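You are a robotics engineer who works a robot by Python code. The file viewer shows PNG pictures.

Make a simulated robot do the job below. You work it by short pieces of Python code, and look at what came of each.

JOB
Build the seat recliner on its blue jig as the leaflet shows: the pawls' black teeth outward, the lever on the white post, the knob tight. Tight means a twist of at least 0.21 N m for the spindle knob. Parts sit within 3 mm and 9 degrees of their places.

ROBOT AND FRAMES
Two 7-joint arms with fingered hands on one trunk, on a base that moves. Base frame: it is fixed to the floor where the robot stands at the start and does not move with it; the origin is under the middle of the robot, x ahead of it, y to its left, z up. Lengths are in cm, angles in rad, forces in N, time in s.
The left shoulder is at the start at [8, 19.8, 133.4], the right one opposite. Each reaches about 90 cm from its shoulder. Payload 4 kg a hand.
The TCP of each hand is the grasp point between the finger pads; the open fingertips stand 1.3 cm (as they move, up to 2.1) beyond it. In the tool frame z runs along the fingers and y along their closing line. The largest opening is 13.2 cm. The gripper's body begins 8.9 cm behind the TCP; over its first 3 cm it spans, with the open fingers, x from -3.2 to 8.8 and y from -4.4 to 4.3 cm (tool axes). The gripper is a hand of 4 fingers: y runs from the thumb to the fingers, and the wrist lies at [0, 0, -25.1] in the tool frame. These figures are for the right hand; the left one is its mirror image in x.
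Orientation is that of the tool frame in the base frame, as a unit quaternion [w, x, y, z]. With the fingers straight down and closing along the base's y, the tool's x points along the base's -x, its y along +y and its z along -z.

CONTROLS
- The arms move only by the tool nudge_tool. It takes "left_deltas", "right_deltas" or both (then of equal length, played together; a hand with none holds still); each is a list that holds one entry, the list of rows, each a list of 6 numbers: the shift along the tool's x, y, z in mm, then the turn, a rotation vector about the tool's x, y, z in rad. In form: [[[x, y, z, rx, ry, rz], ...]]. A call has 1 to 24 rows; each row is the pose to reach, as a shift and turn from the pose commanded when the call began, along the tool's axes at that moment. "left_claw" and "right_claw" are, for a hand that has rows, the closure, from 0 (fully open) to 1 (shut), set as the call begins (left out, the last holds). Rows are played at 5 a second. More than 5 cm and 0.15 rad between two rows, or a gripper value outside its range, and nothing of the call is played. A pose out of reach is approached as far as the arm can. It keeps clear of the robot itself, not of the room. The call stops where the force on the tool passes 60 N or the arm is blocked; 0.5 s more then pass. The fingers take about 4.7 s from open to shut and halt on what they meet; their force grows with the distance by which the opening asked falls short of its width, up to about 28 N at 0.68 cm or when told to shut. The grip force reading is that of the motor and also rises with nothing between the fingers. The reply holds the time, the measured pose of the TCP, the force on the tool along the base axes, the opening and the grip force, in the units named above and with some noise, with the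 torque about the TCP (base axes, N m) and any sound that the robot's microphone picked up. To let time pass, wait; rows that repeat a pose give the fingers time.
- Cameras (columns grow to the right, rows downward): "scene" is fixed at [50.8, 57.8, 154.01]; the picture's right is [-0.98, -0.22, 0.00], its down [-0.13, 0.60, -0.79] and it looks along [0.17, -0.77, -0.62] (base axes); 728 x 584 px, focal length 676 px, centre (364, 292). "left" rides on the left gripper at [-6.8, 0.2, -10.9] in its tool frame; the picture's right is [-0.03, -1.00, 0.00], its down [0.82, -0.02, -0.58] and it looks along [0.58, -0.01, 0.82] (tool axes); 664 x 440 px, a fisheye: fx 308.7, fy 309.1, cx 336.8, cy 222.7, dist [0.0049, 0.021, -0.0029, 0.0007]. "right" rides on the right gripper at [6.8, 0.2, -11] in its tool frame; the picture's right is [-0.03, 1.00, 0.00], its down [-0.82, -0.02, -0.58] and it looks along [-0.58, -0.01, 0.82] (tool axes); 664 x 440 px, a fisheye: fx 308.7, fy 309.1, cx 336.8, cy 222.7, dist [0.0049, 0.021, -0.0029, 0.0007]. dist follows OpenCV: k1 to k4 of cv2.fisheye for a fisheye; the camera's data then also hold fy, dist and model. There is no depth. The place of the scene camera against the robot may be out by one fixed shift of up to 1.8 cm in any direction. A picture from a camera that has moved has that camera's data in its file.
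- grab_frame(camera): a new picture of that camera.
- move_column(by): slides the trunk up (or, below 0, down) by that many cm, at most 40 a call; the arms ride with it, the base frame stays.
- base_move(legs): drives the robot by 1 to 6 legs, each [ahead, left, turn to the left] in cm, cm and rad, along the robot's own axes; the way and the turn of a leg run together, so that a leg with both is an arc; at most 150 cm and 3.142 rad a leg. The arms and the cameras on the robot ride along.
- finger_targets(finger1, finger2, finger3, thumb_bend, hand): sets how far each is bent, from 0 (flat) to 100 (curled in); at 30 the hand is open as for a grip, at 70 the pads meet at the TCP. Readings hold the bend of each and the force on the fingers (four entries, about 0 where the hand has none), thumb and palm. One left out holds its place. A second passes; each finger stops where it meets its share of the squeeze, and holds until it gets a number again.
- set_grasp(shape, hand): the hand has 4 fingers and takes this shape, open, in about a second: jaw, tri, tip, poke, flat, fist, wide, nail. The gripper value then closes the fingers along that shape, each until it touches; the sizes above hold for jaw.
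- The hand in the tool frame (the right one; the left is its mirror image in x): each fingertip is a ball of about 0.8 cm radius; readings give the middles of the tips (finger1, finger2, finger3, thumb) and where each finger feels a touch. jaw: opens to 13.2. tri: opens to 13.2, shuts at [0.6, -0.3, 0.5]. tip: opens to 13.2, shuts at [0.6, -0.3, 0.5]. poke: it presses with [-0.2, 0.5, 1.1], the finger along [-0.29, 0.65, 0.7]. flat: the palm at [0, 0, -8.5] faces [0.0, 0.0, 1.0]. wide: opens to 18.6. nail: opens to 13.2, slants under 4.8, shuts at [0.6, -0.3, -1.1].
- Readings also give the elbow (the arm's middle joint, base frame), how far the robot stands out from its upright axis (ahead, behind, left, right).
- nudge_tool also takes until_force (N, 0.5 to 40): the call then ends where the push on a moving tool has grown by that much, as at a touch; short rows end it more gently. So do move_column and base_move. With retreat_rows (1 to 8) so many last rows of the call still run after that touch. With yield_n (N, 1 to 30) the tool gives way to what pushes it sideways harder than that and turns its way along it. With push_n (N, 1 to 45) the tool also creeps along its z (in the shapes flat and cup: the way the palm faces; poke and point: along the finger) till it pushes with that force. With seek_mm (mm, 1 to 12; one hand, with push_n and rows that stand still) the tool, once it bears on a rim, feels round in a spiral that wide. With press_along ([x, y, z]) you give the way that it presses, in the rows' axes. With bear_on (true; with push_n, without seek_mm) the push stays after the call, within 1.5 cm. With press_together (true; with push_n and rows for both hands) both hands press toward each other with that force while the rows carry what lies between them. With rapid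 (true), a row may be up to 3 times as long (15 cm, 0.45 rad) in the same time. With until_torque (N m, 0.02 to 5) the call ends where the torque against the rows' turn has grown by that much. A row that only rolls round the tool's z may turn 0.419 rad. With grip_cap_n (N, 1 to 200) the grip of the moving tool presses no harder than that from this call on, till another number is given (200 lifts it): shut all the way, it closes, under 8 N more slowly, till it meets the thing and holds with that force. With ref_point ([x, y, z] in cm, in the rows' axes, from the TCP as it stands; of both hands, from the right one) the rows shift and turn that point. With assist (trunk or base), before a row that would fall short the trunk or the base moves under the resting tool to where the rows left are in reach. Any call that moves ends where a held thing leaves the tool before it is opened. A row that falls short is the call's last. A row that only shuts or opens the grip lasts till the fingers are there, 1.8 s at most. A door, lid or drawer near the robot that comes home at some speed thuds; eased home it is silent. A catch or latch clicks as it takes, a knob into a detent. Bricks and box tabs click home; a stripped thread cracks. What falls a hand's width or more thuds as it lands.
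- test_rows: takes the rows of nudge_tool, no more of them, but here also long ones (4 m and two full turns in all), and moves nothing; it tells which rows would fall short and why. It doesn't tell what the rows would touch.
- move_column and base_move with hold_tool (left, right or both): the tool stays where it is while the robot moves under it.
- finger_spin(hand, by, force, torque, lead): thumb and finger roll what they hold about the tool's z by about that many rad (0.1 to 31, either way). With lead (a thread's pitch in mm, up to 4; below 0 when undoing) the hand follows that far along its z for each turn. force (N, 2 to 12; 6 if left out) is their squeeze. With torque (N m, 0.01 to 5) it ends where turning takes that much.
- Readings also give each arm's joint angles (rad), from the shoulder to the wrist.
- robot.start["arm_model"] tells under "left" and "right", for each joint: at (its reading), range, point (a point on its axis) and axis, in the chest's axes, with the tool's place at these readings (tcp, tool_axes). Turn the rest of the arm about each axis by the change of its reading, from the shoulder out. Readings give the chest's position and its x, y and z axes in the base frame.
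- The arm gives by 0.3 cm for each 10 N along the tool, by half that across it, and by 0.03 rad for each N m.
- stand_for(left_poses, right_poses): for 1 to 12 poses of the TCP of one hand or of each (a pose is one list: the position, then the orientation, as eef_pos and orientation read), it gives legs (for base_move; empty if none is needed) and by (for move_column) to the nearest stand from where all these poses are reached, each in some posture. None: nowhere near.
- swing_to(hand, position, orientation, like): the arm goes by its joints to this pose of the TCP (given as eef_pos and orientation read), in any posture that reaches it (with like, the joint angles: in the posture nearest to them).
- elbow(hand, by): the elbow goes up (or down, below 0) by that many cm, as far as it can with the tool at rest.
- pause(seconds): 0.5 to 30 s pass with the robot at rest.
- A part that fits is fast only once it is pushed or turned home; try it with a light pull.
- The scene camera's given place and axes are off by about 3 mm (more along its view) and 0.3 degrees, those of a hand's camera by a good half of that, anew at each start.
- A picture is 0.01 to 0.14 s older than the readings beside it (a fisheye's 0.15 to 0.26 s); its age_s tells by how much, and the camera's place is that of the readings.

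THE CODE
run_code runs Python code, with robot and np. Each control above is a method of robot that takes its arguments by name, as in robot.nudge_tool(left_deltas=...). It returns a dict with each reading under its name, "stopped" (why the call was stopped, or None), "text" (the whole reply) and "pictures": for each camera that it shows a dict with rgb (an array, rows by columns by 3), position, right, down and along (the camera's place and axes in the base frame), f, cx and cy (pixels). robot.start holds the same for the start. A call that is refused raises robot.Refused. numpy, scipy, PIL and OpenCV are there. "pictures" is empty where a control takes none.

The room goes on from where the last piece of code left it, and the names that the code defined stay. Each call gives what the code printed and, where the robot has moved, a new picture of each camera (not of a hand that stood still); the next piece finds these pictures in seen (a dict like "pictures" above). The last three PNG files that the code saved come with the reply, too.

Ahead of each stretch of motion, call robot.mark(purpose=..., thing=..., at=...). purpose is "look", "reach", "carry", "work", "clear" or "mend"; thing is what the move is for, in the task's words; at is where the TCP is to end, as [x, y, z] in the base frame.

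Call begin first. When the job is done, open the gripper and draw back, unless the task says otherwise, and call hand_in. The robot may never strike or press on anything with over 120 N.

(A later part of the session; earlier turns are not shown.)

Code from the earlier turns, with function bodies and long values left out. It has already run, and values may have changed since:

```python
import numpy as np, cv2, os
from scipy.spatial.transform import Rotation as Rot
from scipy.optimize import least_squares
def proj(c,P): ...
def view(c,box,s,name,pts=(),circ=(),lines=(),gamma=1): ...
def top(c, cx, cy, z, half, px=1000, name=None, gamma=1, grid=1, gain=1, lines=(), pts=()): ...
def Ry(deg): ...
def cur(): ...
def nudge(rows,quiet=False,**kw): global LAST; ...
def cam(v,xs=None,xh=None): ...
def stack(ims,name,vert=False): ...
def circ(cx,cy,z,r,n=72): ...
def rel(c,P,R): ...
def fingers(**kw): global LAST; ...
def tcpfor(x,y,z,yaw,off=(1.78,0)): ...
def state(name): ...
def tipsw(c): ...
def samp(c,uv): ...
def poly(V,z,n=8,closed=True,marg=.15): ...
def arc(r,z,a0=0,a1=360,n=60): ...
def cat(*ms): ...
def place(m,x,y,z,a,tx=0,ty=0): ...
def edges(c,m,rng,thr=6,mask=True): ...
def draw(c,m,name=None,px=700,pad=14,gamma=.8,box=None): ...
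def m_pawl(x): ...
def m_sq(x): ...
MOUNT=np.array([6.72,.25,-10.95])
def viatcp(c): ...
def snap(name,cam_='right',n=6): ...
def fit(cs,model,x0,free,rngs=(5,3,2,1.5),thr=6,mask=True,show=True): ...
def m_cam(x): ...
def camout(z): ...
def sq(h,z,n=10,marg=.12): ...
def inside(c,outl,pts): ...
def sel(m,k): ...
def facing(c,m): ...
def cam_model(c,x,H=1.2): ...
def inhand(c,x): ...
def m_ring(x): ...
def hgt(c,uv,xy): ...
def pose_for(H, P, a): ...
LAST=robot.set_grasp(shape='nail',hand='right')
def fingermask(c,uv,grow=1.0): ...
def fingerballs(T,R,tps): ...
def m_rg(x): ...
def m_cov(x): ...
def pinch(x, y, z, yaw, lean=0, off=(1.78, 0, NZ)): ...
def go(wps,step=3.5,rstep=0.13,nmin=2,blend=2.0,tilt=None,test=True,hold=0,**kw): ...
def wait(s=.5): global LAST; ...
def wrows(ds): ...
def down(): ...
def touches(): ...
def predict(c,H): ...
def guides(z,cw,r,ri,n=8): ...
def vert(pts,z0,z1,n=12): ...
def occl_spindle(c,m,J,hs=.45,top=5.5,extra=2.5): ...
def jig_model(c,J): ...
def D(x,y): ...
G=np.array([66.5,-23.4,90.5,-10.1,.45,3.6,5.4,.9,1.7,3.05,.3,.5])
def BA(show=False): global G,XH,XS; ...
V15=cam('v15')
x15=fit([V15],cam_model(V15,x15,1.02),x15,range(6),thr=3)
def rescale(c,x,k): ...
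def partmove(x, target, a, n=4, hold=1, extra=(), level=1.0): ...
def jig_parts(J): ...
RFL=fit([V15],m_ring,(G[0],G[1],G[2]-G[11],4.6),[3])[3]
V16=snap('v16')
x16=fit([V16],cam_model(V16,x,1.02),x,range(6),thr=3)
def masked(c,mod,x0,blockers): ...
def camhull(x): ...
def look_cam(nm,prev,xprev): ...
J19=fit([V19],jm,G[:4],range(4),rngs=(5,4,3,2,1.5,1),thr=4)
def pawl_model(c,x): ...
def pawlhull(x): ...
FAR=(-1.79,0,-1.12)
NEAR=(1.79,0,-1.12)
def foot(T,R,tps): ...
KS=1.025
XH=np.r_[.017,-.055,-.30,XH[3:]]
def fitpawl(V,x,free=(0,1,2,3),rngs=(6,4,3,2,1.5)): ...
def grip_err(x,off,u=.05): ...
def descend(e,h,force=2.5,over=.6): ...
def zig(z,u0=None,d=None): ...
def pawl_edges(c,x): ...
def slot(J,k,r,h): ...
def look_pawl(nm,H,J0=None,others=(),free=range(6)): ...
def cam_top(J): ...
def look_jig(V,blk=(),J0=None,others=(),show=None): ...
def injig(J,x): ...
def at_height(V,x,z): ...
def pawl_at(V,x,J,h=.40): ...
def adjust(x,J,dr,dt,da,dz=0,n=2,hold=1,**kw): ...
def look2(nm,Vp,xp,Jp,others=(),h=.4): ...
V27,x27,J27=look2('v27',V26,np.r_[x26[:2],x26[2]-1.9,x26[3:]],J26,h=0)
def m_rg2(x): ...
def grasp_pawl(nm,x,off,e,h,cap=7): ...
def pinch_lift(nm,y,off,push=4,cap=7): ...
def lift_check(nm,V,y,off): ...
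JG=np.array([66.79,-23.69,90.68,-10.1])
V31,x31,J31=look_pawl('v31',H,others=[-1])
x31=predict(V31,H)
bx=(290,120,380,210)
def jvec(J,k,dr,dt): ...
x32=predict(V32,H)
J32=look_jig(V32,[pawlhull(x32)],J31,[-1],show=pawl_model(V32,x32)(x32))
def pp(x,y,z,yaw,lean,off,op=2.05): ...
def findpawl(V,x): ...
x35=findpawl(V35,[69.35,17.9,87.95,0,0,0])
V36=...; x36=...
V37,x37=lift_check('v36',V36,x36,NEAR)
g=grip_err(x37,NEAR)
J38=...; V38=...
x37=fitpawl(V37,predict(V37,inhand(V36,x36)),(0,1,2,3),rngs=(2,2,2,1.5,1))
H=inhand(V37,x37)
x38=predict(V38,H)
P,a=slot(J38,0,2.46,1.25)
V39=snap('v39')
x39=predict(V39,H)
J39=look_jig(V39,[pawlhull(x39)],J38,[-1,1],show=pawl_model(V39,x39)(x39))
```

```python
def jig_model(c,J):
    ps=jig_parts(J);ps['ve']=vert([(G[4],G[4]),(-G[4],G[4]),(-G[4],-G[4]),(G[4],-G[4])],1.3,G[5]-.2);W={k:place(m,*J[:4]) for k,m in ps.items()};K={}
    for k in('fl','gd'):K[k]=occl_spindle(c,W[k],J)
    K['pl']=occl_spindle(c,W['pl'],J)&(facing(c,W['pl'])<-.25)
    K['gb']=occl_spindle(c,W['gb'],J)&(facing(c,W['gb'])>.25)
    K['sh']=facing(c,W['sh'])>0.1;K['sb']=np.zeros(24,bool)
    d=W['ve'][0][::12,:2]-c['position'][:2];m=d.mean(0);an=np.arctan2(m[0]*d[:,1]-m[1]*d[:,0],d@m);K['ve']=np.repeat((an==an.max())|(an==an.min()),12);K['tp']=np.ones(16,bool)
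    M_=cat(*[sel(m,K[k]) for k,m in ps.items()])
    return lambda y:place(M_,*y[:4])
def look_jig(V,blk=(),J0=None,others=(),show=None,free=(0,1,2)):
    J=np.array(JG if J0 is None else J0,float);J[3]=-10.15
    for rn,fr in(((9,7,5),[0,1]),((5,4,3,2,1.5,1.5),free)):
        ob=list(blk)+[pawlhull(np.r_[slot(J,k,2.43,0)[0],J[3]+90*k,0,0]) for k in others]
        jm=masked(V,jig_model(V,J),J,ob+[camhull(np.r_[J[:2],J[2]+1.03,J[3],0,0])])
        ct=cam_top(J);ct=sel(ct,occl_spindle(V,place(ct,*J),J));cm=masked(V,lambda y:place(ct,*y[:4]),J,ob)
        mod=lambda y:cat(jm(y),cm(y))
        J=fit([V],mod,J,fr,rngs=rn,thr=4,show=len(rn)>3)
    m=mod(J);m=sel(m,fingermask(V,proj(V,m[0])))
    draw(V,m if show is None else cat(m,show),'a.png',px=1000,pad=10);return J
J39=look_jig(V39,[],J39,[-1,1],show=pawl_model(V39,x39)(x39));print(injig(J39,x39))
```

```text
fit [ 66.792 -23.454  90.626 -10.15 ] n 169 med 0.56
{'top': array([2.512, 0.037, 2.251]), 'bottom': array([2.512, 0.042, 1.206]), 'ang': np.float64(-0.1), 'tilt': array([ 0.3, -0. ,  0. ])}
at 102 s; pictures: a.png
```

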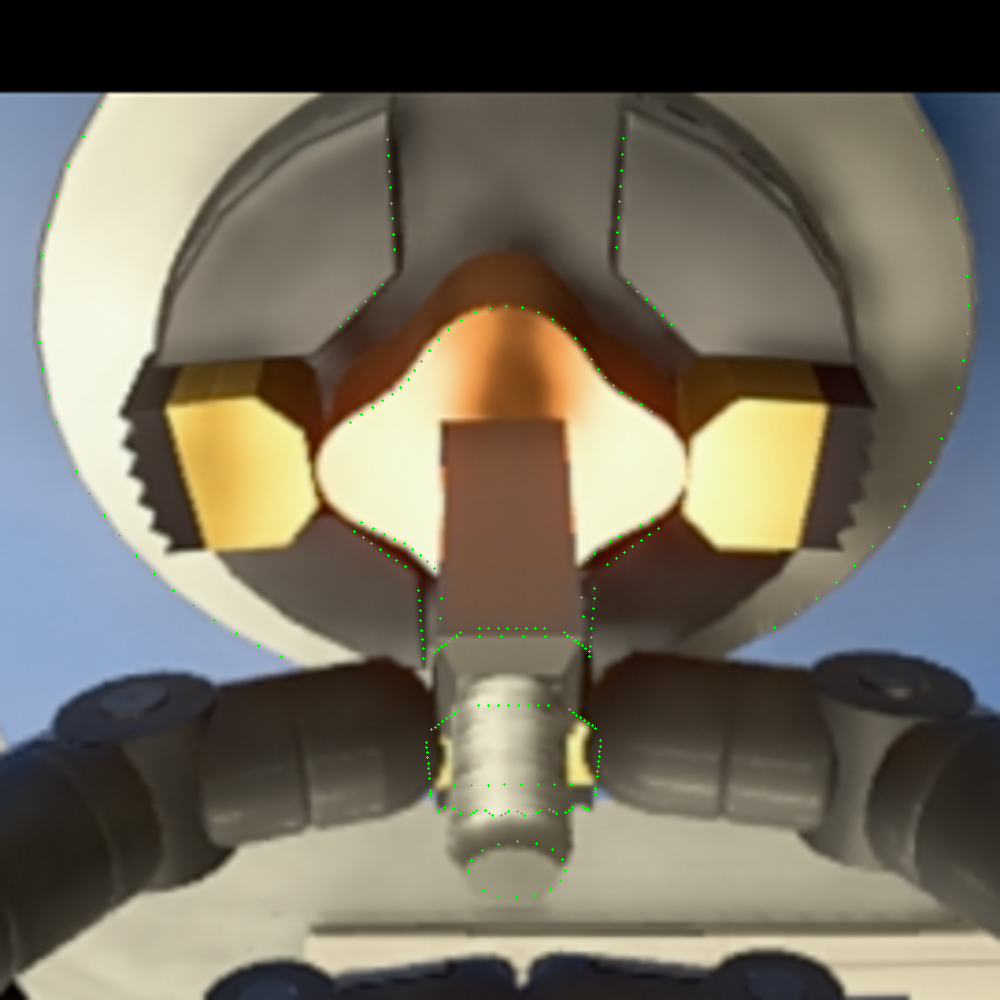

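```python
DIM=np.array([G[4],G[5],G[6],G[7],G[8],G[10],G[11],RFL,3.25,.3,1.03,KS])
def jparts(Dm):
    hs,zs,zt,cw,ri,hg,df,rf,rp,rt,hc,ks=Dm;co=camout(hc)
    return dict(fl=arc(rf,-df,n=120),gd=guides(hg,cw,3.2,ri),gb=guides(0,cw,3.2,ri),sh=sq(hs,zs,6),ve=vert([(hs,hs),(-hs,hs),(-hs,-hs),(hs,-hs)],1.3,3.5),pl=cat(*[arc(rp,0,90*k-12,90*k+14,8) for k in range(4)]),tp=arc(rt,zt,n=24),cm=(co[0]*[ks,ks,1],co[1]))
def notin(c,P,blockers,mg=3):
    k=np.ones(len(P),bool)
    for b in blockers:
        hull=cv2.convexHull(proj(c,b).astype(np.float32));k&=np.array([cv2.pointPolygonTest(hull,(float(u),float(v)),True) for u,v in proj(c,P)])<-mg
    return k
def jkeep(c,J,blk=(),others=(),hascam=True,front=True):
    W={k:place(m,*J) for k,m in jparts(DIM).items()};K={}
    ob=list(blk)+[place(cat(poly([(.92,.83),(-.78,.83),(-.78,-.83),(.92,-.83)],0,2,marg=0),poly([(.92,.83),(-.78,.83),(-.78,-.83),(.92,-.83)],-.6,2,marg=0)),*slot(J,k,2.43,0)[0],J[3]+90*k)[0] for k in others]
    ch=[camhull(np.r_[J[:2],J[2]+1.03,J[3],0,0])] if hascam else []
    for k in('fl','gd','gb','pl'):K[k]=occl_spindle(c,W[k],J)&notin(c,W[k][0],ob+ch)
    K['pl']&=facing(c,W['pl'])<-.25;K['gb']&=facing(c,W['gb'])>.3;f=facing(c,W['gd']);K['gd']&=(f>.3)|(f<0)
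    K['cm']=occl_spindle(c,W['cm'],J)&notin(c,W['cm'][0],ob)&hascam
    fb=blk if front else []
    K['sh']=(facing(c,W['sh'])>0.1)&notin(c,W['sh'][0],fb)
    d=W['ve'][0][::12,:2]-c['position'][:2];m=d.mean(0);an=np.arctan2(m[0]*d[:,1]-m[1]*d[:,0],d@m);K['ve']=np.repeat((an==an.max())|(an==an.min()),12)&notin(c,W['ve'][0],fb);K['tp']=notin(c,W['tp'][0],fb)
    for k in K:K[k]&=fingermask(c,proj(c,W[k][0]))
    return K
def jmod(K,Dm=None):return cat(*[sel(m,K[k]) for k,m in jparts(DIM if Dm is None else Dm).items()])
def hb(v,x,oldc,fn):
    c=cam(v);x=x.copy();x[:3]+=c['position']-oldc['position'];return [fn(x)]
sets=[('v15',np.r_[66.8,-23.62,90.6],hb('v15',x15,V15,camhull),[],False,True),('v16',np.r_[66.715,-23.613,90.647],hb('v16',x16,V16,camhull),[],False,True),('v19',J19[:3]+[.126,.086,-.126],[],[],True,True),('v27',J27[:3],[],[-1],True,True),('v31',J31[:3],[pawlhull(x31)],[-1],True,False),('v32',J32[:3],[pawlhull(x32)],[-1],True,False),('v38',J38[:3],[pawlhull(x38)],[-1,1],True,False),('v39',J39[:3],[pawlhull(x39)],[-1,1],True,False)]
Js=np.array([np.r_[s[1],-10.15,0,0] for s in sets]);Cs=[cam(s[0]) for s in sets]
for rng in(3,2,1.5,1.5):
    Ks=[jkeep(c,J,*s[2:]) for c,J,s in zip(Cs,Js,sets)]
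    Es=[edges(c,place(jmod(K),*J),rng,4,False) for c,K,J in zip(Cs,Ks,Js)];D0=DIM.copy()
    def f(x):
        ps=jparts(x[:12]);r=[]
        for c,K,J,(e,n,ok) in zip(Cs,Ks,x[12:].reshape(-1,6),Es):
            r.append(((proj(c,place(cat(*[sel(m,K[k]) for k,m in ps.items()]),*J)[0])-e)*n).sum(1)[ok])
        return np.concatenate(r+[(x[:12]-D0)*2])
    s=least_squares(f,np.r_[DIM,Js.ravel()],loss='cauchy',f_scale=.5,x_scale='jac',max_nfev=20);DIM=s.x[:12];Js=s.x[12:].reshape(-1,6)
print(DIM,np.median(np.abs(s.fun)))
for c,J in zip(Cs,Js):print(J,c['R'].inv().apply([J[4],J[5],J[3]+10.15]))
print(injig(Js[-1],x39))
```

```text
[0.502 3.733 5.365 0.896 1.67  0.433 0.518 4.616 3.298 0.299 1.063 1.027] 0.2005935028668459
[ 66.771 -23.646  90.59  -10.175  -0.159   0.244] [0.001 0.292 0.017]
[ 66.728 -23.6    90.62   -9.962  -0.004   0.294] [-0.226  0.244 -0.106]
[ 66.641 -23.644  91.013 -10.047  -0.083   0.13 ] [-0.047  0.155 -0.091]
[ 66.796 -23.69   90.691 -10.011  -0.042   0.166] [-0.16   0.066 -0.137]
[ 66.659 -23.739  90.768 -10.125  -0.077   0.251] [-0.226  0.114  0.073]
[ 66.754 -23.766  90.685 -10.067  -0.135   0.12 ] [-0.122  0.152 -0.035]
[ 66.924 -23.548  90.602  -9.897   0.236  -0.082] [-0.326 -0.048 -0.135]
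[ 66.781 -23.446  90.622  -9.839   0.629   0.258] [-0.658  0.349 -0.069]
{'top': array([2.524, 0.017, 2.255]), 'bottom': array([2.525, 0.021, 1.21 ]), 'ang': np.float64(-0.5), 'tilt': array([ 0.3, -0. ,  0. ])}
at 102 s; pictures: none, as the robot has not moved
```

```python
dR=Rot.from_rotvec([.0035,-.003,.001]);pc=MOUNT+XH[:3];pv=np.array([1.0,0,-1.1])
XH=np.r_[pv+dR.apply(pc-pv)-MOUNT,(dR*Rot.from_rotvec(XH[3:])).as_rotvec()];print(XH)
def look_jig(V,blk=(),J0=None,others=(),show=None,front=True,pic=True):
    J=np.r_[np.array(JG if J0 is None else J0,float)[:3],-10.1,0,0]
    for rn,fr in(((9,7,5),[0,1]),((5,4,3,2),[0,1,2]),((2,1.5,1.5),range(6))):
        M_=jmod(jkeep(V,J,blk,others,True,front));mod=lambda y:place(M_,*y)
        J=fit([V],mod,J,fr,rngs=rn,thr=4,mask=False,show=len(fr)>2)
    m=mod(J)
    if pic:draw(V,m if show is None else cat(m,show),'a.png',px=900,pad=10)
    return J
descend(jvec(JG,0,-.12,-.02),.72)
V40=snap('v40');x40=predict(V40,H);J40=look_jig(V40,[pawlhull(x40)],J39,[-1,1],show=pawl_model(V40,x40)(x40),front=False);print(injig(J40,x40));print(injig(J40,at_height(V40,x40,J40[2]+1.445)))
```

```text
[ 0.047 -0.014 -0.282  0.001  0.     0.006]
t 103.7 stop: stopped in row 6 (right hand): the force on the tool changed by as much as was asked; the commanded pose now lies on the row's line, as far along as the tool got | pos [71.2, -24.33, 91.47] yaw -8.5 z [ 0.367 -0.049 -0.929] F [0.3, -0.2, -0.5] M [0.01, -0.01, -0.02] w 0.6 g 4.3
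   tips [[1.87, 1.47, -1.12], [-1.85, 0.62, -1.11], [-1.83, -0.63, -1.11], [1.76, -1.47, -1.1]] ff [4.0, 0.0, 0.0, 0.0, 4.3, 0.1] q [0.988, -0.284, 0.66, 1.59, 2.632, 1.963, 0.607]
   >> right_touch: [[1.77, 0.83, -1.06], -, -, [1.87, -0.77, -1.11]]
   >> right joints allow a turn about the tool's z of: [2.443, -3.665]
   >> stopped in row 6 (right hand): the force on the tool changed by as much as was asked; the commanded pose now lies on the row's line, as far along as the tool got
fit [ 66.849 -23.607  90.549 -10.1     0.      0.   ] n 143 med 0.33
fit [ 66.841 -23.604  90.564  -9.81    0.289  -0.153] n 143 med 0.27
{'top': array([ 2.297, -0.009,  1.637]), 'bottom': array([ 2.296, -0.006,  0.592]), 'ang': np.float64(-0.6), 'tilt': array([0.2, 0.1, 0. ])}
{'top': array([ 2.519, -0.009,  1.445]), 'bottom': array([ 2.518, -0.006,  0.4  ]), 'ang': np.float64(-0.6), 'tilt': array([0.2, 0.1, 0. ])}
at 104 s; pictures: scene, right, a.png
```

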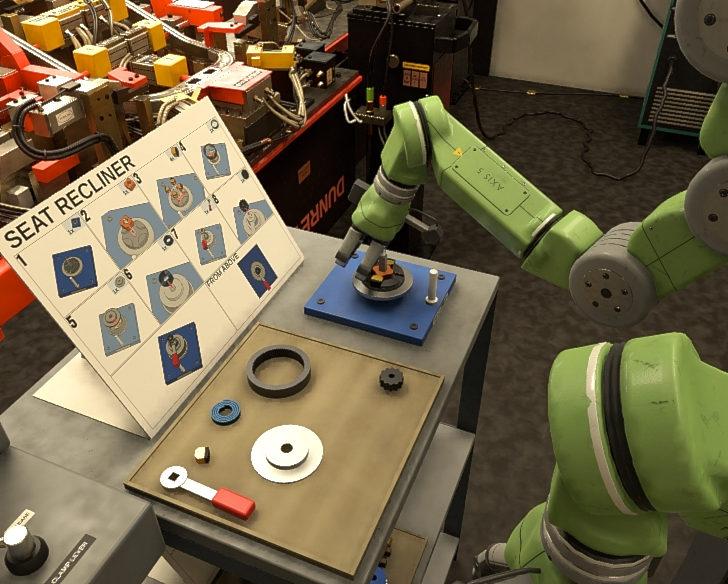

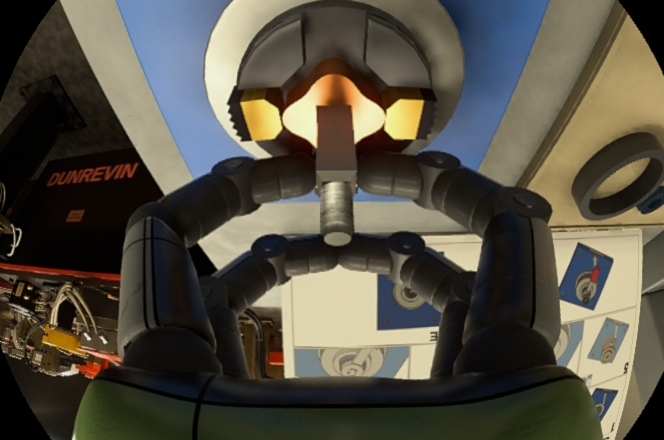

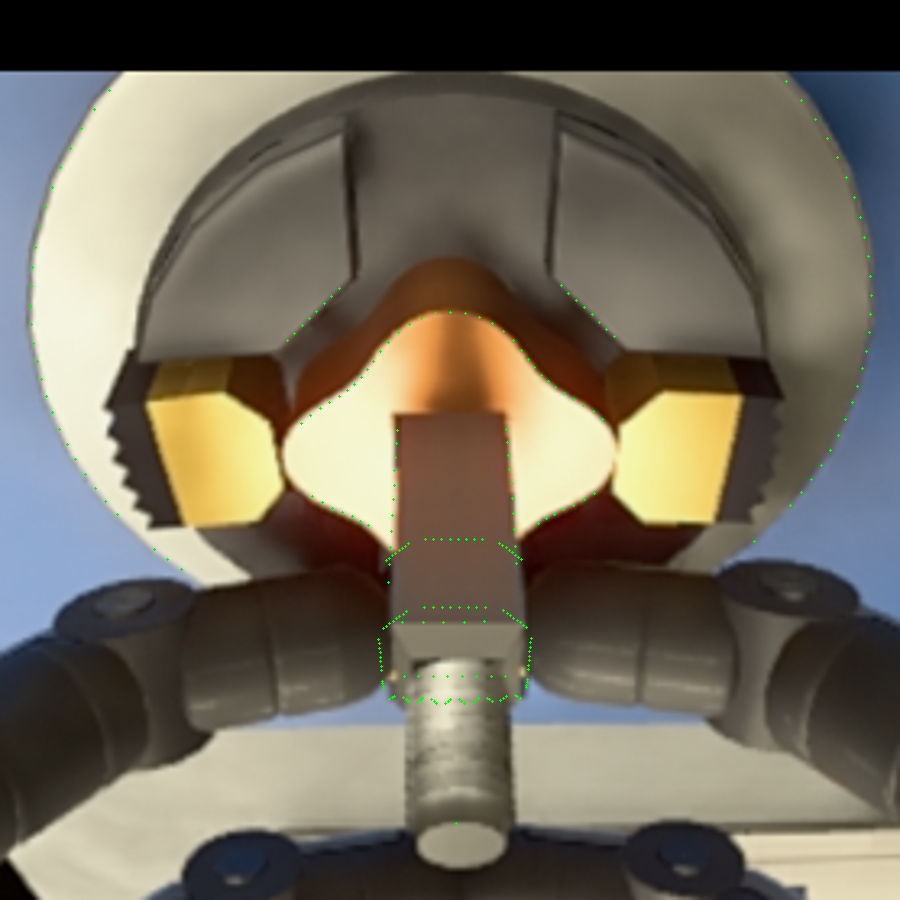

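```python
robot.mark(purpose='clear',thing='pawl',at=[73.4,-24.7,94.2])
o=jvec(JG,0,1,0)
nudge(wrows([o*r+[0,0,z] for r,z in((-.05,0),(-.05,0),(-.05,0),(-.05,.3),(.05,1.1),(.7,2.0),(1.6,2.5),(2.2,2.7))]),right_claw=0.80)
w,tl=pinch(81.3,11.75,89.5,18.7,0,FAR);print(w)
robot.mark(purpose='reach',thing='pawl',at=w[:2]+[86.6])
go([[75,-15,94.3,-6],[79.3,9.5,91.5,18],w],tilt=tl,blend=3,step=2.6,hold=3,right_claw=0.835)
V41=snap('v41');x41=findpawl(V41,[81.3,12,87.95,-161.3,0,0]);print(grip_err(x41,FAR))
top(V41,80,11.5,87.6,7,1100,'a.png',lines=foot(*cur(),V41['tips']));draw(V41,pawl_model(V41,x41)(x41),'b.png',pad=30,px=500)
S41=snap('s41','scene');view(S41,(345,235,420,305),12,'c.png',gamma=.6)
```

```text
t 106.8 stop: None | pos [73.38, -24.66, 94.2] yaw -8.4 z [ 0.367 -0.049 -0.929] F [0.7, 0.3, -0.5] M [-0.01, 0.0, 0.02] w 2.65 g 0.0
   tips [[1.8, 2.09, -1.08], [-1.76, 2.01, -1.06], [-1.8, -2.1, -1.07], [1.8, -2.07, -1.09]] ff [0.1, 0.1, 0.0, 0.1, 0.1, 0.1] q [0.967, -0.216, 0.702, 1.541, 2.58, 2.051, 0.586]
   >> right joints allow a turn about the tool's z of: [2.443, -3.665]
[79.60449360283461, 11.17610274685164, 88.38, 18.7]
t 110.9 stop: None | pos [79.56, 11.4, 88.46] yaw 18.6 z [-0.002  0.002 -1.   ] F [-0.7, -0.3, 0.2] M [0.02, 0.01, -0.01] w 2.07 g 0.0
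   tips [[1.85, 1.91, -1.09], [-1.76, 1.91, -1.08], [-1.78, -1.89, -1.09], [1.8, -1.86, -1.06]] ff [0.0, 0.0, 0.0, 0.1, 0.1, 0.1] q [0.131, 0.342, 0.461, 0.935, 2.393, 2.159, 0.852]
   >> left_mean force: [0.23, 0.0, -0.02]
   >> right_mean force: [0.04, 0.52, -0.18]
   >> right joints allow a turn about the tool's z of: [2.094, -4.014]
fit [  81.431   12.246   88.1   -159.941    0.       0.   ] n 132 med 0.13
[ 0.125  0.259 -1.477]
at 111 s; pictures: scene, right, a.png, b.png, c.png
```

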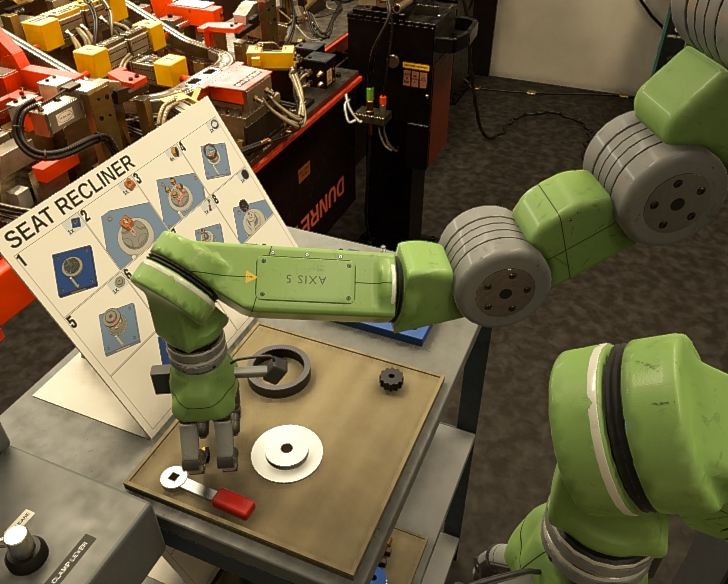

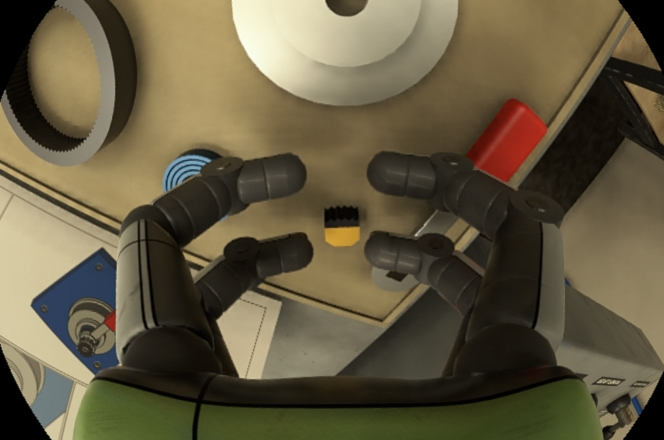

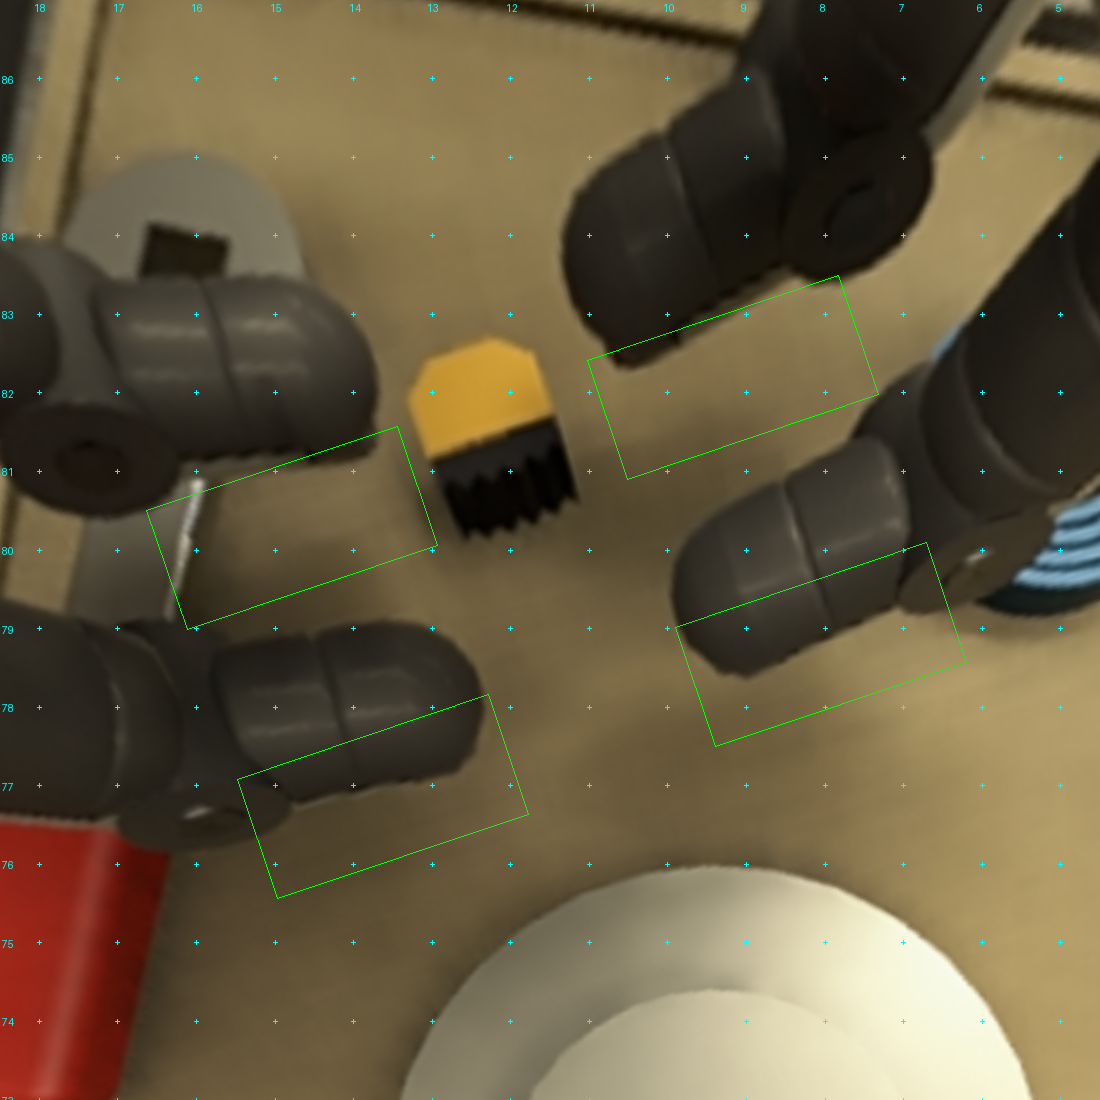

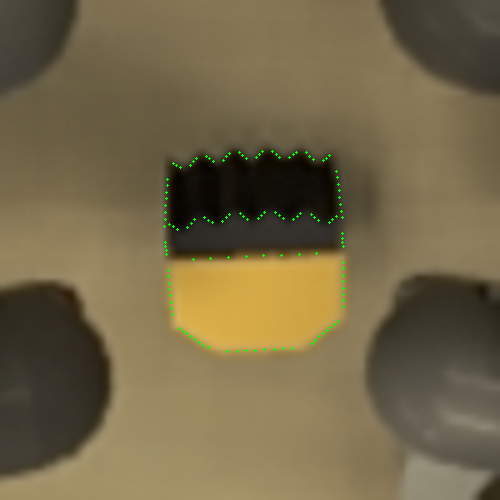

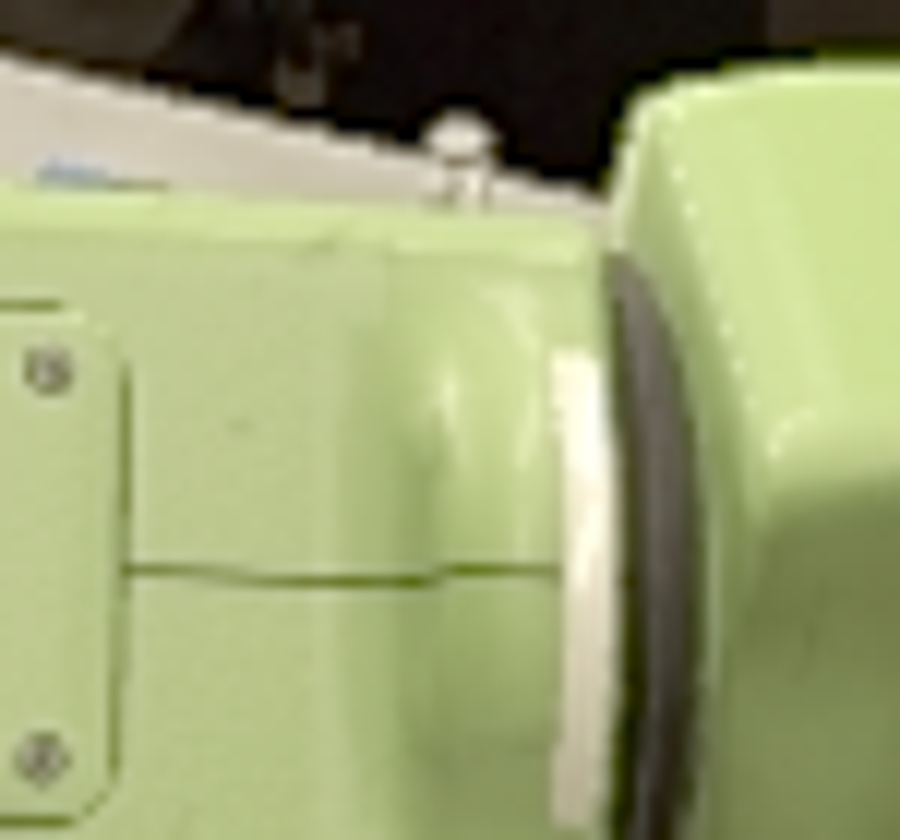

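```python
e=Ry(20).apply([-.15,0,0]);zs=[.5,1.0,1.35,1.5,1.63,1.76,1.9,2.03,2.16,2.3,2.43]
nudge(wrows([(e[0]+.013,e[1]-.04,-z,0,0,.023) for z in zs]),until_force=2.5)
V42=snap('v42');x42=findpawl(V42,x41);g=grip_err(x42,FAR);print(g,touches())
if g[2]>.3 and np.hypot(*g[:2])<.35:
    V42,x42=pinch_lift('v42',x42,FAR);print(touches())
draw(V42,pawl_model(V42,x42)(x42),'b.png',pad=30,px=500)
```

```text
t 113.1 stop: stopped in row 8 (right hand): the force on the tool changed by as much as was asked; the commanded pose now lies on the row's line, as far along as the tool got | pos [79.73, 11.35, 86.73] yaw 20.1 z [-0.     0.002 -1.   ] F [0.4, -0.4, 0.2] M [0.06, 0.05, -0.01] w 2.07 g 0.2
   tips [[1.85, 1.91, -1.09], [-1.76, 1.91, -1.08], [-1.78, -1.89, -1.09], [1.8, -1.86, -1.06]] ff [0.0, 0.7, 0.0, 0.0, 0.0, 0.0] q [0.133, 0.365, 0.412, 0.915, 2.433, 2.084, 0.869]
   >> right_touch: [-, [-2.0, 4.2, -0.92], -, -]
   >> right joints allow a turn about the tool's z of: [2.094, -4.014]
   >> stopped in row 8 (right hand): the force on the tool changed by as much as was asked; the commanded pose now lies on the row's line, as far along as the tool got
fit [  81.412   12.263   88.143 -159.447    0.       0.   ] n 117 med 0.16
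[-0.046  0.281  0.293] [None, array([80.16, 15.98, 87.66]), None, None]
at 113 s; pictures: scene, right, b.png
```

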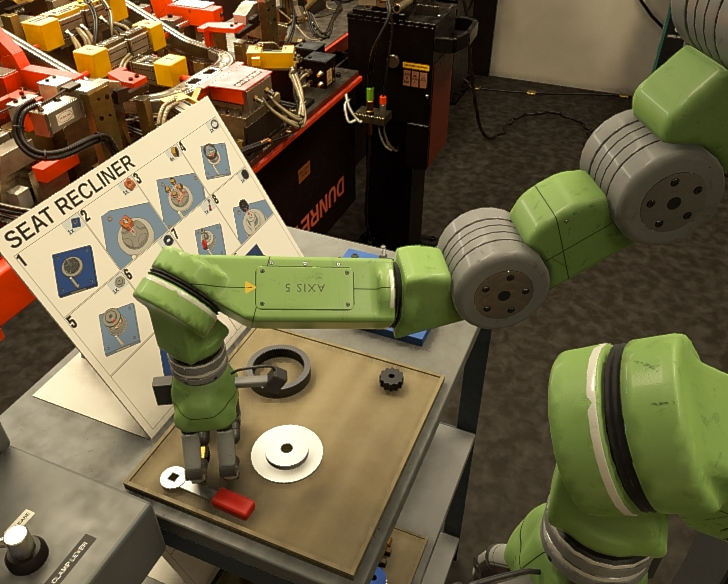

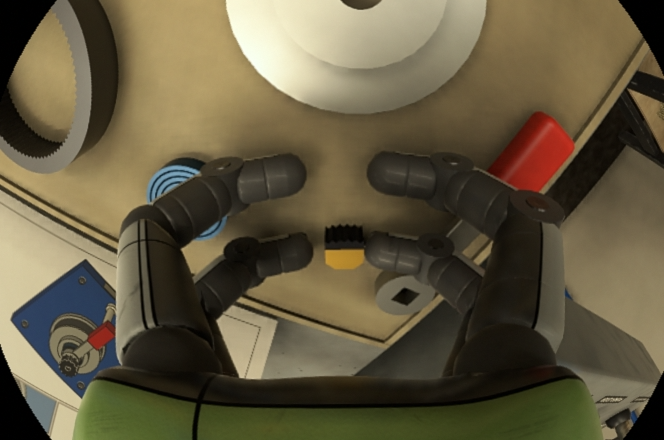

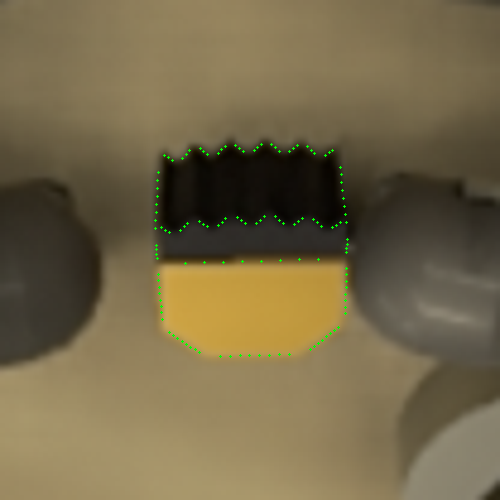

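```python
nudge([[0,-2,0,0,0,0],[-.5,-3.8,.5,0,0,0],[-.5,-3.8,1,0,0,0],[-.5,-3.8,1,0,0,0]],push_n=4);print(touches())
nudge([[0,0,0,0,0,0]]*3,right_claw=1.0,grip_cap_n=7,push_n=4)
V43=snap('v43');x43=findpawl(V43,np.r_[(cur()[0]+cur()[1].apply(FAR))[:2],x42[2:]]);print(inhand(V43,x43)[0],grip_err(x43,FAR))
draw(V43,pawl_model(V43,x43)(x43),'b.png',pad=30,px=500)
```

```text
t 114.4 stop: None | pos [79.79, 11.0, 86.59] yaw 20.1 z [ 0.002  0.    -1.   ] F [-1.7, 1.1, 4.4] M [0.03, -0.04, 0.01] w 2.23 g 0.0
   tips [[1.85, 1.91, -1.09], [-1.76, 1.91, -1.08], [-1.77, -1.84, -1.12], [1.8, -1.86, -1.06]] ff [1.1, 2.9, 0.9, 0.1, 0.7, 0.0] q [0.138, 0.368, 0.405, 0.913, 2.436, 2.073, 0.869]
   >> right_touch: [[1.9, 1.72, -0.36], [-1.8, 1.66, -0.3], [-1.84, -1.63, -0.34], [1.74, -1.89, -0.2]]
   >> right joints allow a turn about the tool's z of: [2.094, -4.014]
[array([77.41, 11.96, 86.95]), array([80.91, 13.18, 86.89]), array([82.08, 10.1 , 86.93]), array([78.81,  8.63, 86.79])]
t 116.6 stop: None | pos [79.99, 10.86, 86.38] yaw 20.0 z [ 0.001 -0.004 -1.   ] F [-1.5, -0.4, 3.5] M [-0.03, 0.01, 0.0] w 0.49 g 7.0
   tips [[1.85, 0.4, -1.22], [-1.8, 1.4, -1.17], [-1.82, -1.44, -1.13], [1.84, -0.73, -1.23]] ff [0.0, 5.6, 5.6, 0.0, 0.0, 0.0] q [0.14, 0.372, 0.403, 0.908, 2.436, 2.073, 0.869]
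   >> left_mean force: [0.03, -0.16, 0.31]
   >> right_mean force: [0.27, 0.24, 2.45]
   >> right_touch: [-, [-1.71, 0.91, -1.1], [-1.78, -0.89, -1.06], -]
   >> right joints allow a turn about the tool's z of: [2.094, -4.014]
fit [  81.661   11.513   88.074 -160.857    0.       0.   ] n 80 med 0.12
[-1.793  0.034 -1.695] [-0.057  0.019  0.575]
at 117 s; pictures: scene, right, b.png
```

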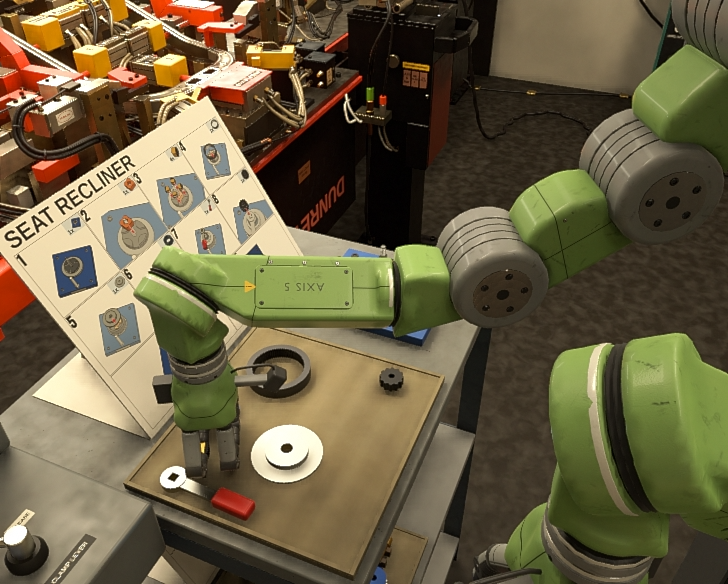

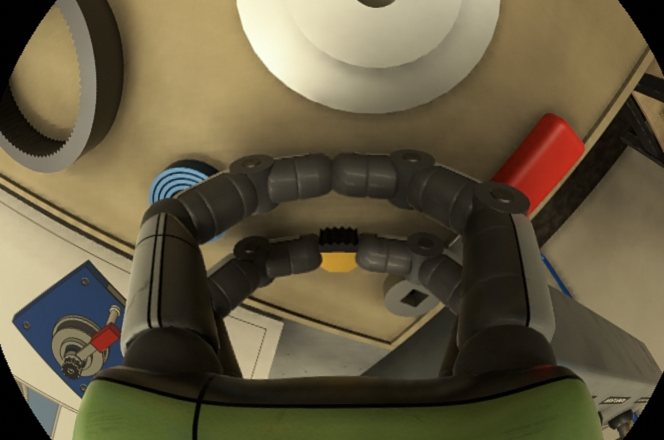

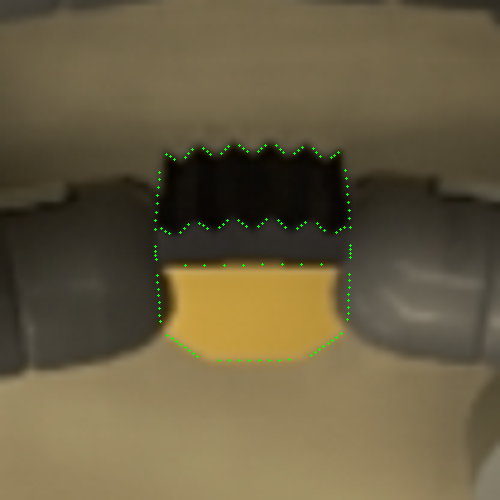

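```python
robot.mark(purpose='carry',thing='pawl',at=[62.6,-22.9,90.6])
V44,x44=lift_check('v43',V43,x43,FAR);g=grip_err(x44,FAR)
x44=fitpawl(V44,predict(V44,inhand(V43,x43)),(0,1,2,3),rngs=(3,2,2,1.5,1))
if g[2]>.3 and min(LAST['right_finger forces'][1:3])>1.5:
    H=inhand(V44,x44);ws=[]
    for r_,t_,h_ in((-3,-11,6.4),(2.6,-.3,6.3),(2.6,0,3.6)):
        P,a=slot(JG,2,r_,h_);w,tl=pose_for(H,P+jvec(JG,2,0,t_),a);ws.append(w)
    P0,_=cur();go([[P0[0]-1.5,P0[1]-3,92,17]]+ws,tilt=tl,blend=2,step=2.5,hold=3)
    V45=snap('v45');x45=fitpawl(V45,predict(V45,H),(0,1,2,3),rngs=(3,2,2,1.5,1));J45=look_jig(V45,[pawlhull(x45)],JG,[-1,0,1],show=pawl_model(V45,x45)(x45));print(injig(J45,x45),inhand(V45,x45)[0])
    S45=snap('s45','scene');view(S45,(345,215,455,315),10,'b.png',gamma=.6)
```

```text
t 117.5 stop: stopped in row 3 (right hand): the held thing left the tool; the commanded pose is now the measured one | pos [79.86, 10.79, 87.81] yaw 20.0 z [ 0.    -0.002 -1.   ] F [0.7, -0.1, -0.5] M [0.01, -0.01, -0.02] w 0.43 g 7.0
   tips [[1.85, 0.4, -1.22], [-1.8, 1.4, -1.17], [-1.82, -1.44, -1.13], [1.82, -0.66, -1.09]] ff [0.0, 4.7, 4.7, 0.0, 0.1, 0.1] q [0.14, 0.353, 0.442, 0.927, 2.405, 2.129, 0.836]
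   >> right_touch: [-, [-1.77, 0.75, -1.21], [-1.93, -0.77, -1.14], -]
   >> right joints allow a turn about the tool's z of: [2.094, -4.014]
   >> stopped in row 3 (right hand): the held thing left the tool; the commanded pose is now the measured one
fit [  81.534   11.437   89.487 -160.702   -0.012    0.499] n 81 med 0.15
inhand [-1.794  0.031 -1.677] [-0.054  0.015  0.557]
fit [  81.538   11.439   89.48  -160.61     0.113    0.02 ] n 81 med 0.14
t 121.9 stop: None | pos [62.39, -22.9, 93.6] yaw -9.3 z [ 0.002 -0.002 -1.   ] F [0.2, 0.2, 0.4] M [-0.01, 0.03, 0.0] w 0.6 g 2.7
   tips [[1.93, 0.59, -1.24], [-1.81, 1.5, -1.21], [-1.82, -1.44, -1.13], [1.76, -0.8, -1.15]] ff [0.1, 1.9, 2.0, 0.0, 0.1, 0.1] q [0.976, -0.457, 1.059, 1.374, 2.08, 2.595, 0.185]
   >> left_mean force: [0.31, -0.14, -0.08]
   >> right_mean force: [0.03, -0.03, -0.63]
   >> right_touch: [-, [-1.79, 0.79, -1.21], [-1.81, -0.76, -1.24], -]
   >> right joints allow a turn about the tool's z of: [2.967, -3.491]
fit [ 64.11  -23.102  95.336 169.343   0.093  -0.181] n 76 med 0.17
fit [ 67.    -23.685  90.561 -10.1     0.      0.   ] n 56 med 0.18
fit [ 66.987 -23.689  90.567 -14.058  -0.16    0.006] n 50 med 0.14
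{'top': array([2.934, 0.129, 4.769]), 'bottom': array([2.931, 0.127, 3.724]), 'ang': np.float64(3.4), 'tilt': array([-0.1,  0.2,  0. ])} [-1.734  0.075 -1.733]
at 124 s; pictures: scene, right, a.png, b.png
```

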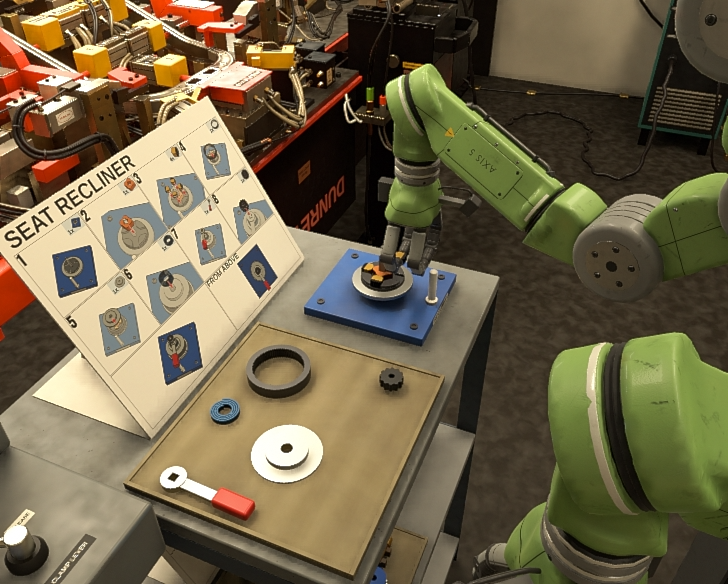

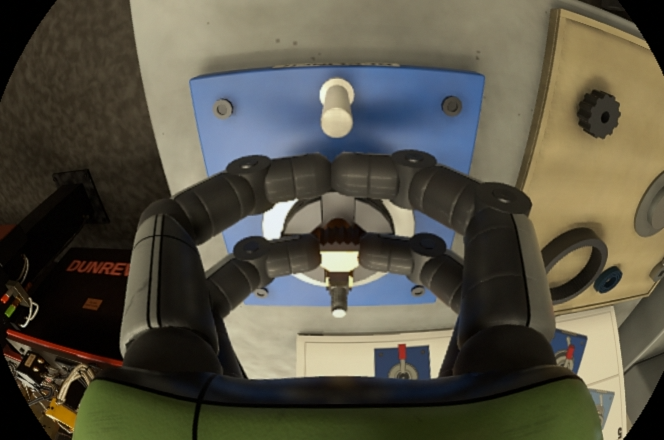

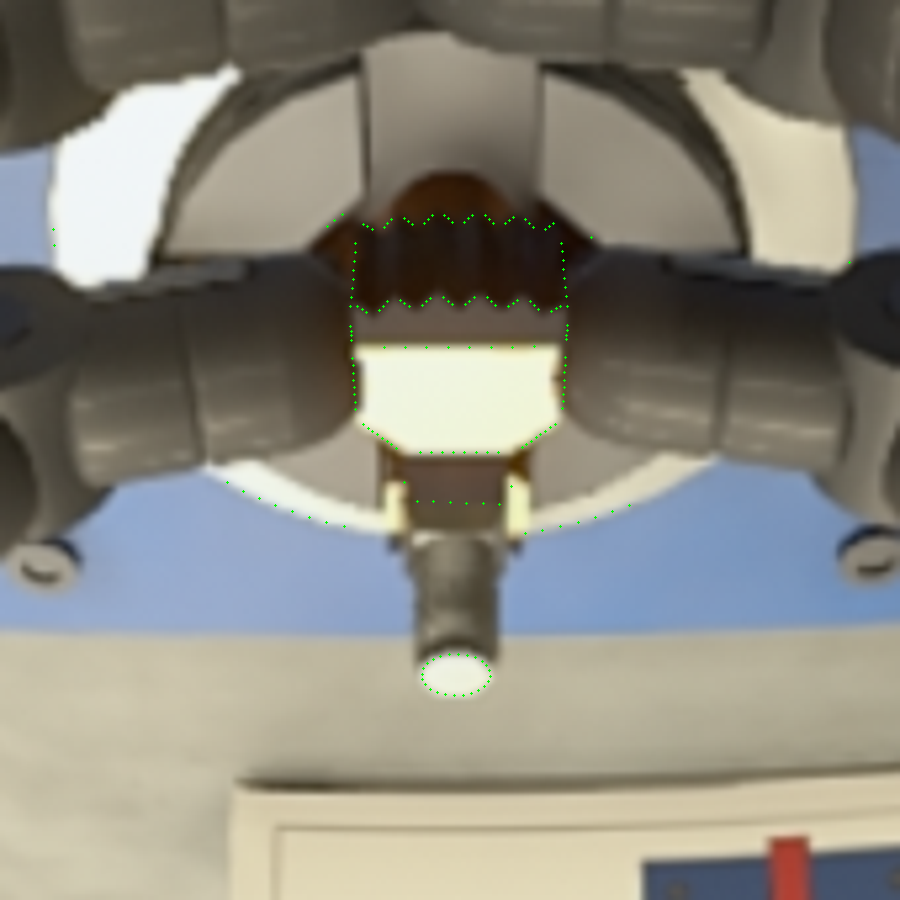

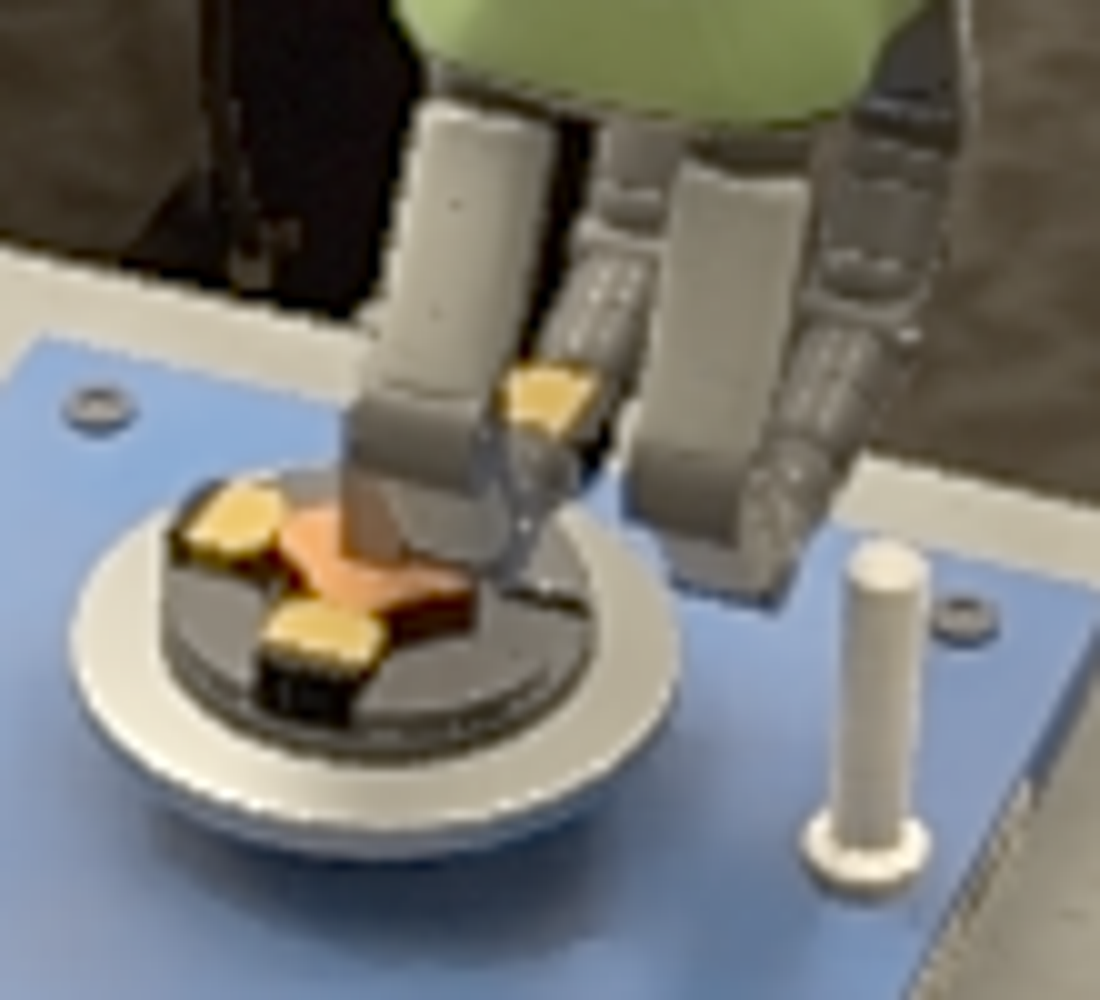

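```python
EX=np.array([7.47,6.52,-2.65,.62,-7.93,3.0,.55])
def extra(E):
    ms=[]
    for sx in(1,-1):
        for sy in(1,-1):
            m=arc(E[3],E[2],n=24);ms.append((m[0]+[sx*E[0],sy*E[1],0],m[1]))
    m=arc(E[6],E[5],n=24);ms.append((m[0]+[E[4],0,0],m[1]));return cat(*ms)
def exkeep(c,J):
    W=place(extra(EX),*J);return (facing(c,W)<.45)&fingermask(c,proj(c,W[0]))&notin(c,W[0],[place(cat(arc(4.7,-.5),arc(4.7,-1.2),arc(3.3,1)),*J)[0]])
vs=['v15','v16','v19','v27','v31'];Cs=[cam(v) for v in vs];Jn=[]
for c,s_,J in zip(Cs,sets,Js):
    M_=jmod(jkeep(c,J,*s_[2:]));Jn.append(fit([c],lambda y:place(M_,*y),J,range(6),rngs=(3,2,1.5),thr=4,mask=False))
for rng in(4,3,2,1.5):
    Ks=[exkeep(c,J) for c,J in zip(Cs,Jn)];Es=[edges(c,sel(place(extra(EX),*J),K),rng,5,False) for c,J,K in zip(Cs,Jn,Ks)];E0=EX.copy()
    s=least_squares(lambda E:np.concatenate([((proj(c,place(extra(E),*J)[0][K])-e)*n).sum(1)[ok] for c,J,K,(e,n,ok) in zip(Cs,Jn,Ks,Es)]+[2*(E-E0)]),EX,loss='cauchy',f_scale=.5);EX=s.x
print(EX,np.median(abs(s.fun)))
def look_jig(V,blk=(),J0=None,others=(),show=None,front=True,pic=True,parts=None):
    J=np.r_[np.array(JG if J0 is None else J0,float)[:3],-10.1,0,0]
    for rn,fr in(((9,7,5),[0,1]),((5,4,3,2),[0,1,2]),((2,1.5,1.5),range(4))):
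        K=jkeep(V,J,blk,others,True,front)
        if parts:K={k:v&(k in parts) for k,v in K.items()}
        M_=cat(jmod(K),sel(extra(EX),exkeep(V,J)&notin(V,place(extra(EX),*J)[0],blk)));mod=lambda y:place(M_,*y)
        J=fit([V],mod,J,fr,rngs=rn,thr=4,mask=False,show=len(fr)>3)
    m=mod(J)
    if pic:draw(V,m if show is None else cat(m,show),'a.png',px=1000,pad=10)
    return J
J45=look_jig(V45,[pawlhull(x45)],J45,[-1,0,1],show=pawl_model(V45,x45)(x45));print(injig(J45,x45))
print('post in tool',V45['R'].inv().apply(place((np.array([[EX[4],0,EX[5]]]),np.zeros((1,3))),*J45)[0][0]-V45['tcp']))
```

```text
fit [ 66.802 -23.651  90.591 -10.286  -0.192  -0.   ] n 248 med 0.18
fit [ 66.753 -23.603  90.618 -10.113  -0.026   0.041] n 227 med 0.19
fit [ 66.671 -23.647  91.01  -10.192  -0.116  -0.105] n 317 med 0.14
fit [ 66.81  -23.686  90.707 -10.029   0.097  -0.061] n 188 med 0.20
fit [ 66.66  -23.732  90.757 -10.255   0.062   0.067] n 279 med 0.20
[ 7.469  6.484 -2.7    0.577 -7.976  3.068  0.593] 0.4453863753680374
fit [ 66.887 -23.661  90.655 -10.26    0.      0.   ] n 125 med 0.33
{'top': array([ 2.832, -0.056,  4.682]), 'bottom': array([ 2.829, -0.058,  3.637]), 'ang': np.float64(-0.4), 'tilt': array([-0.1,  0.2,  0. ])}
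post in tool [ 3.414  0.109 -0.13 ]
at 124 s; pictures: a.png
```

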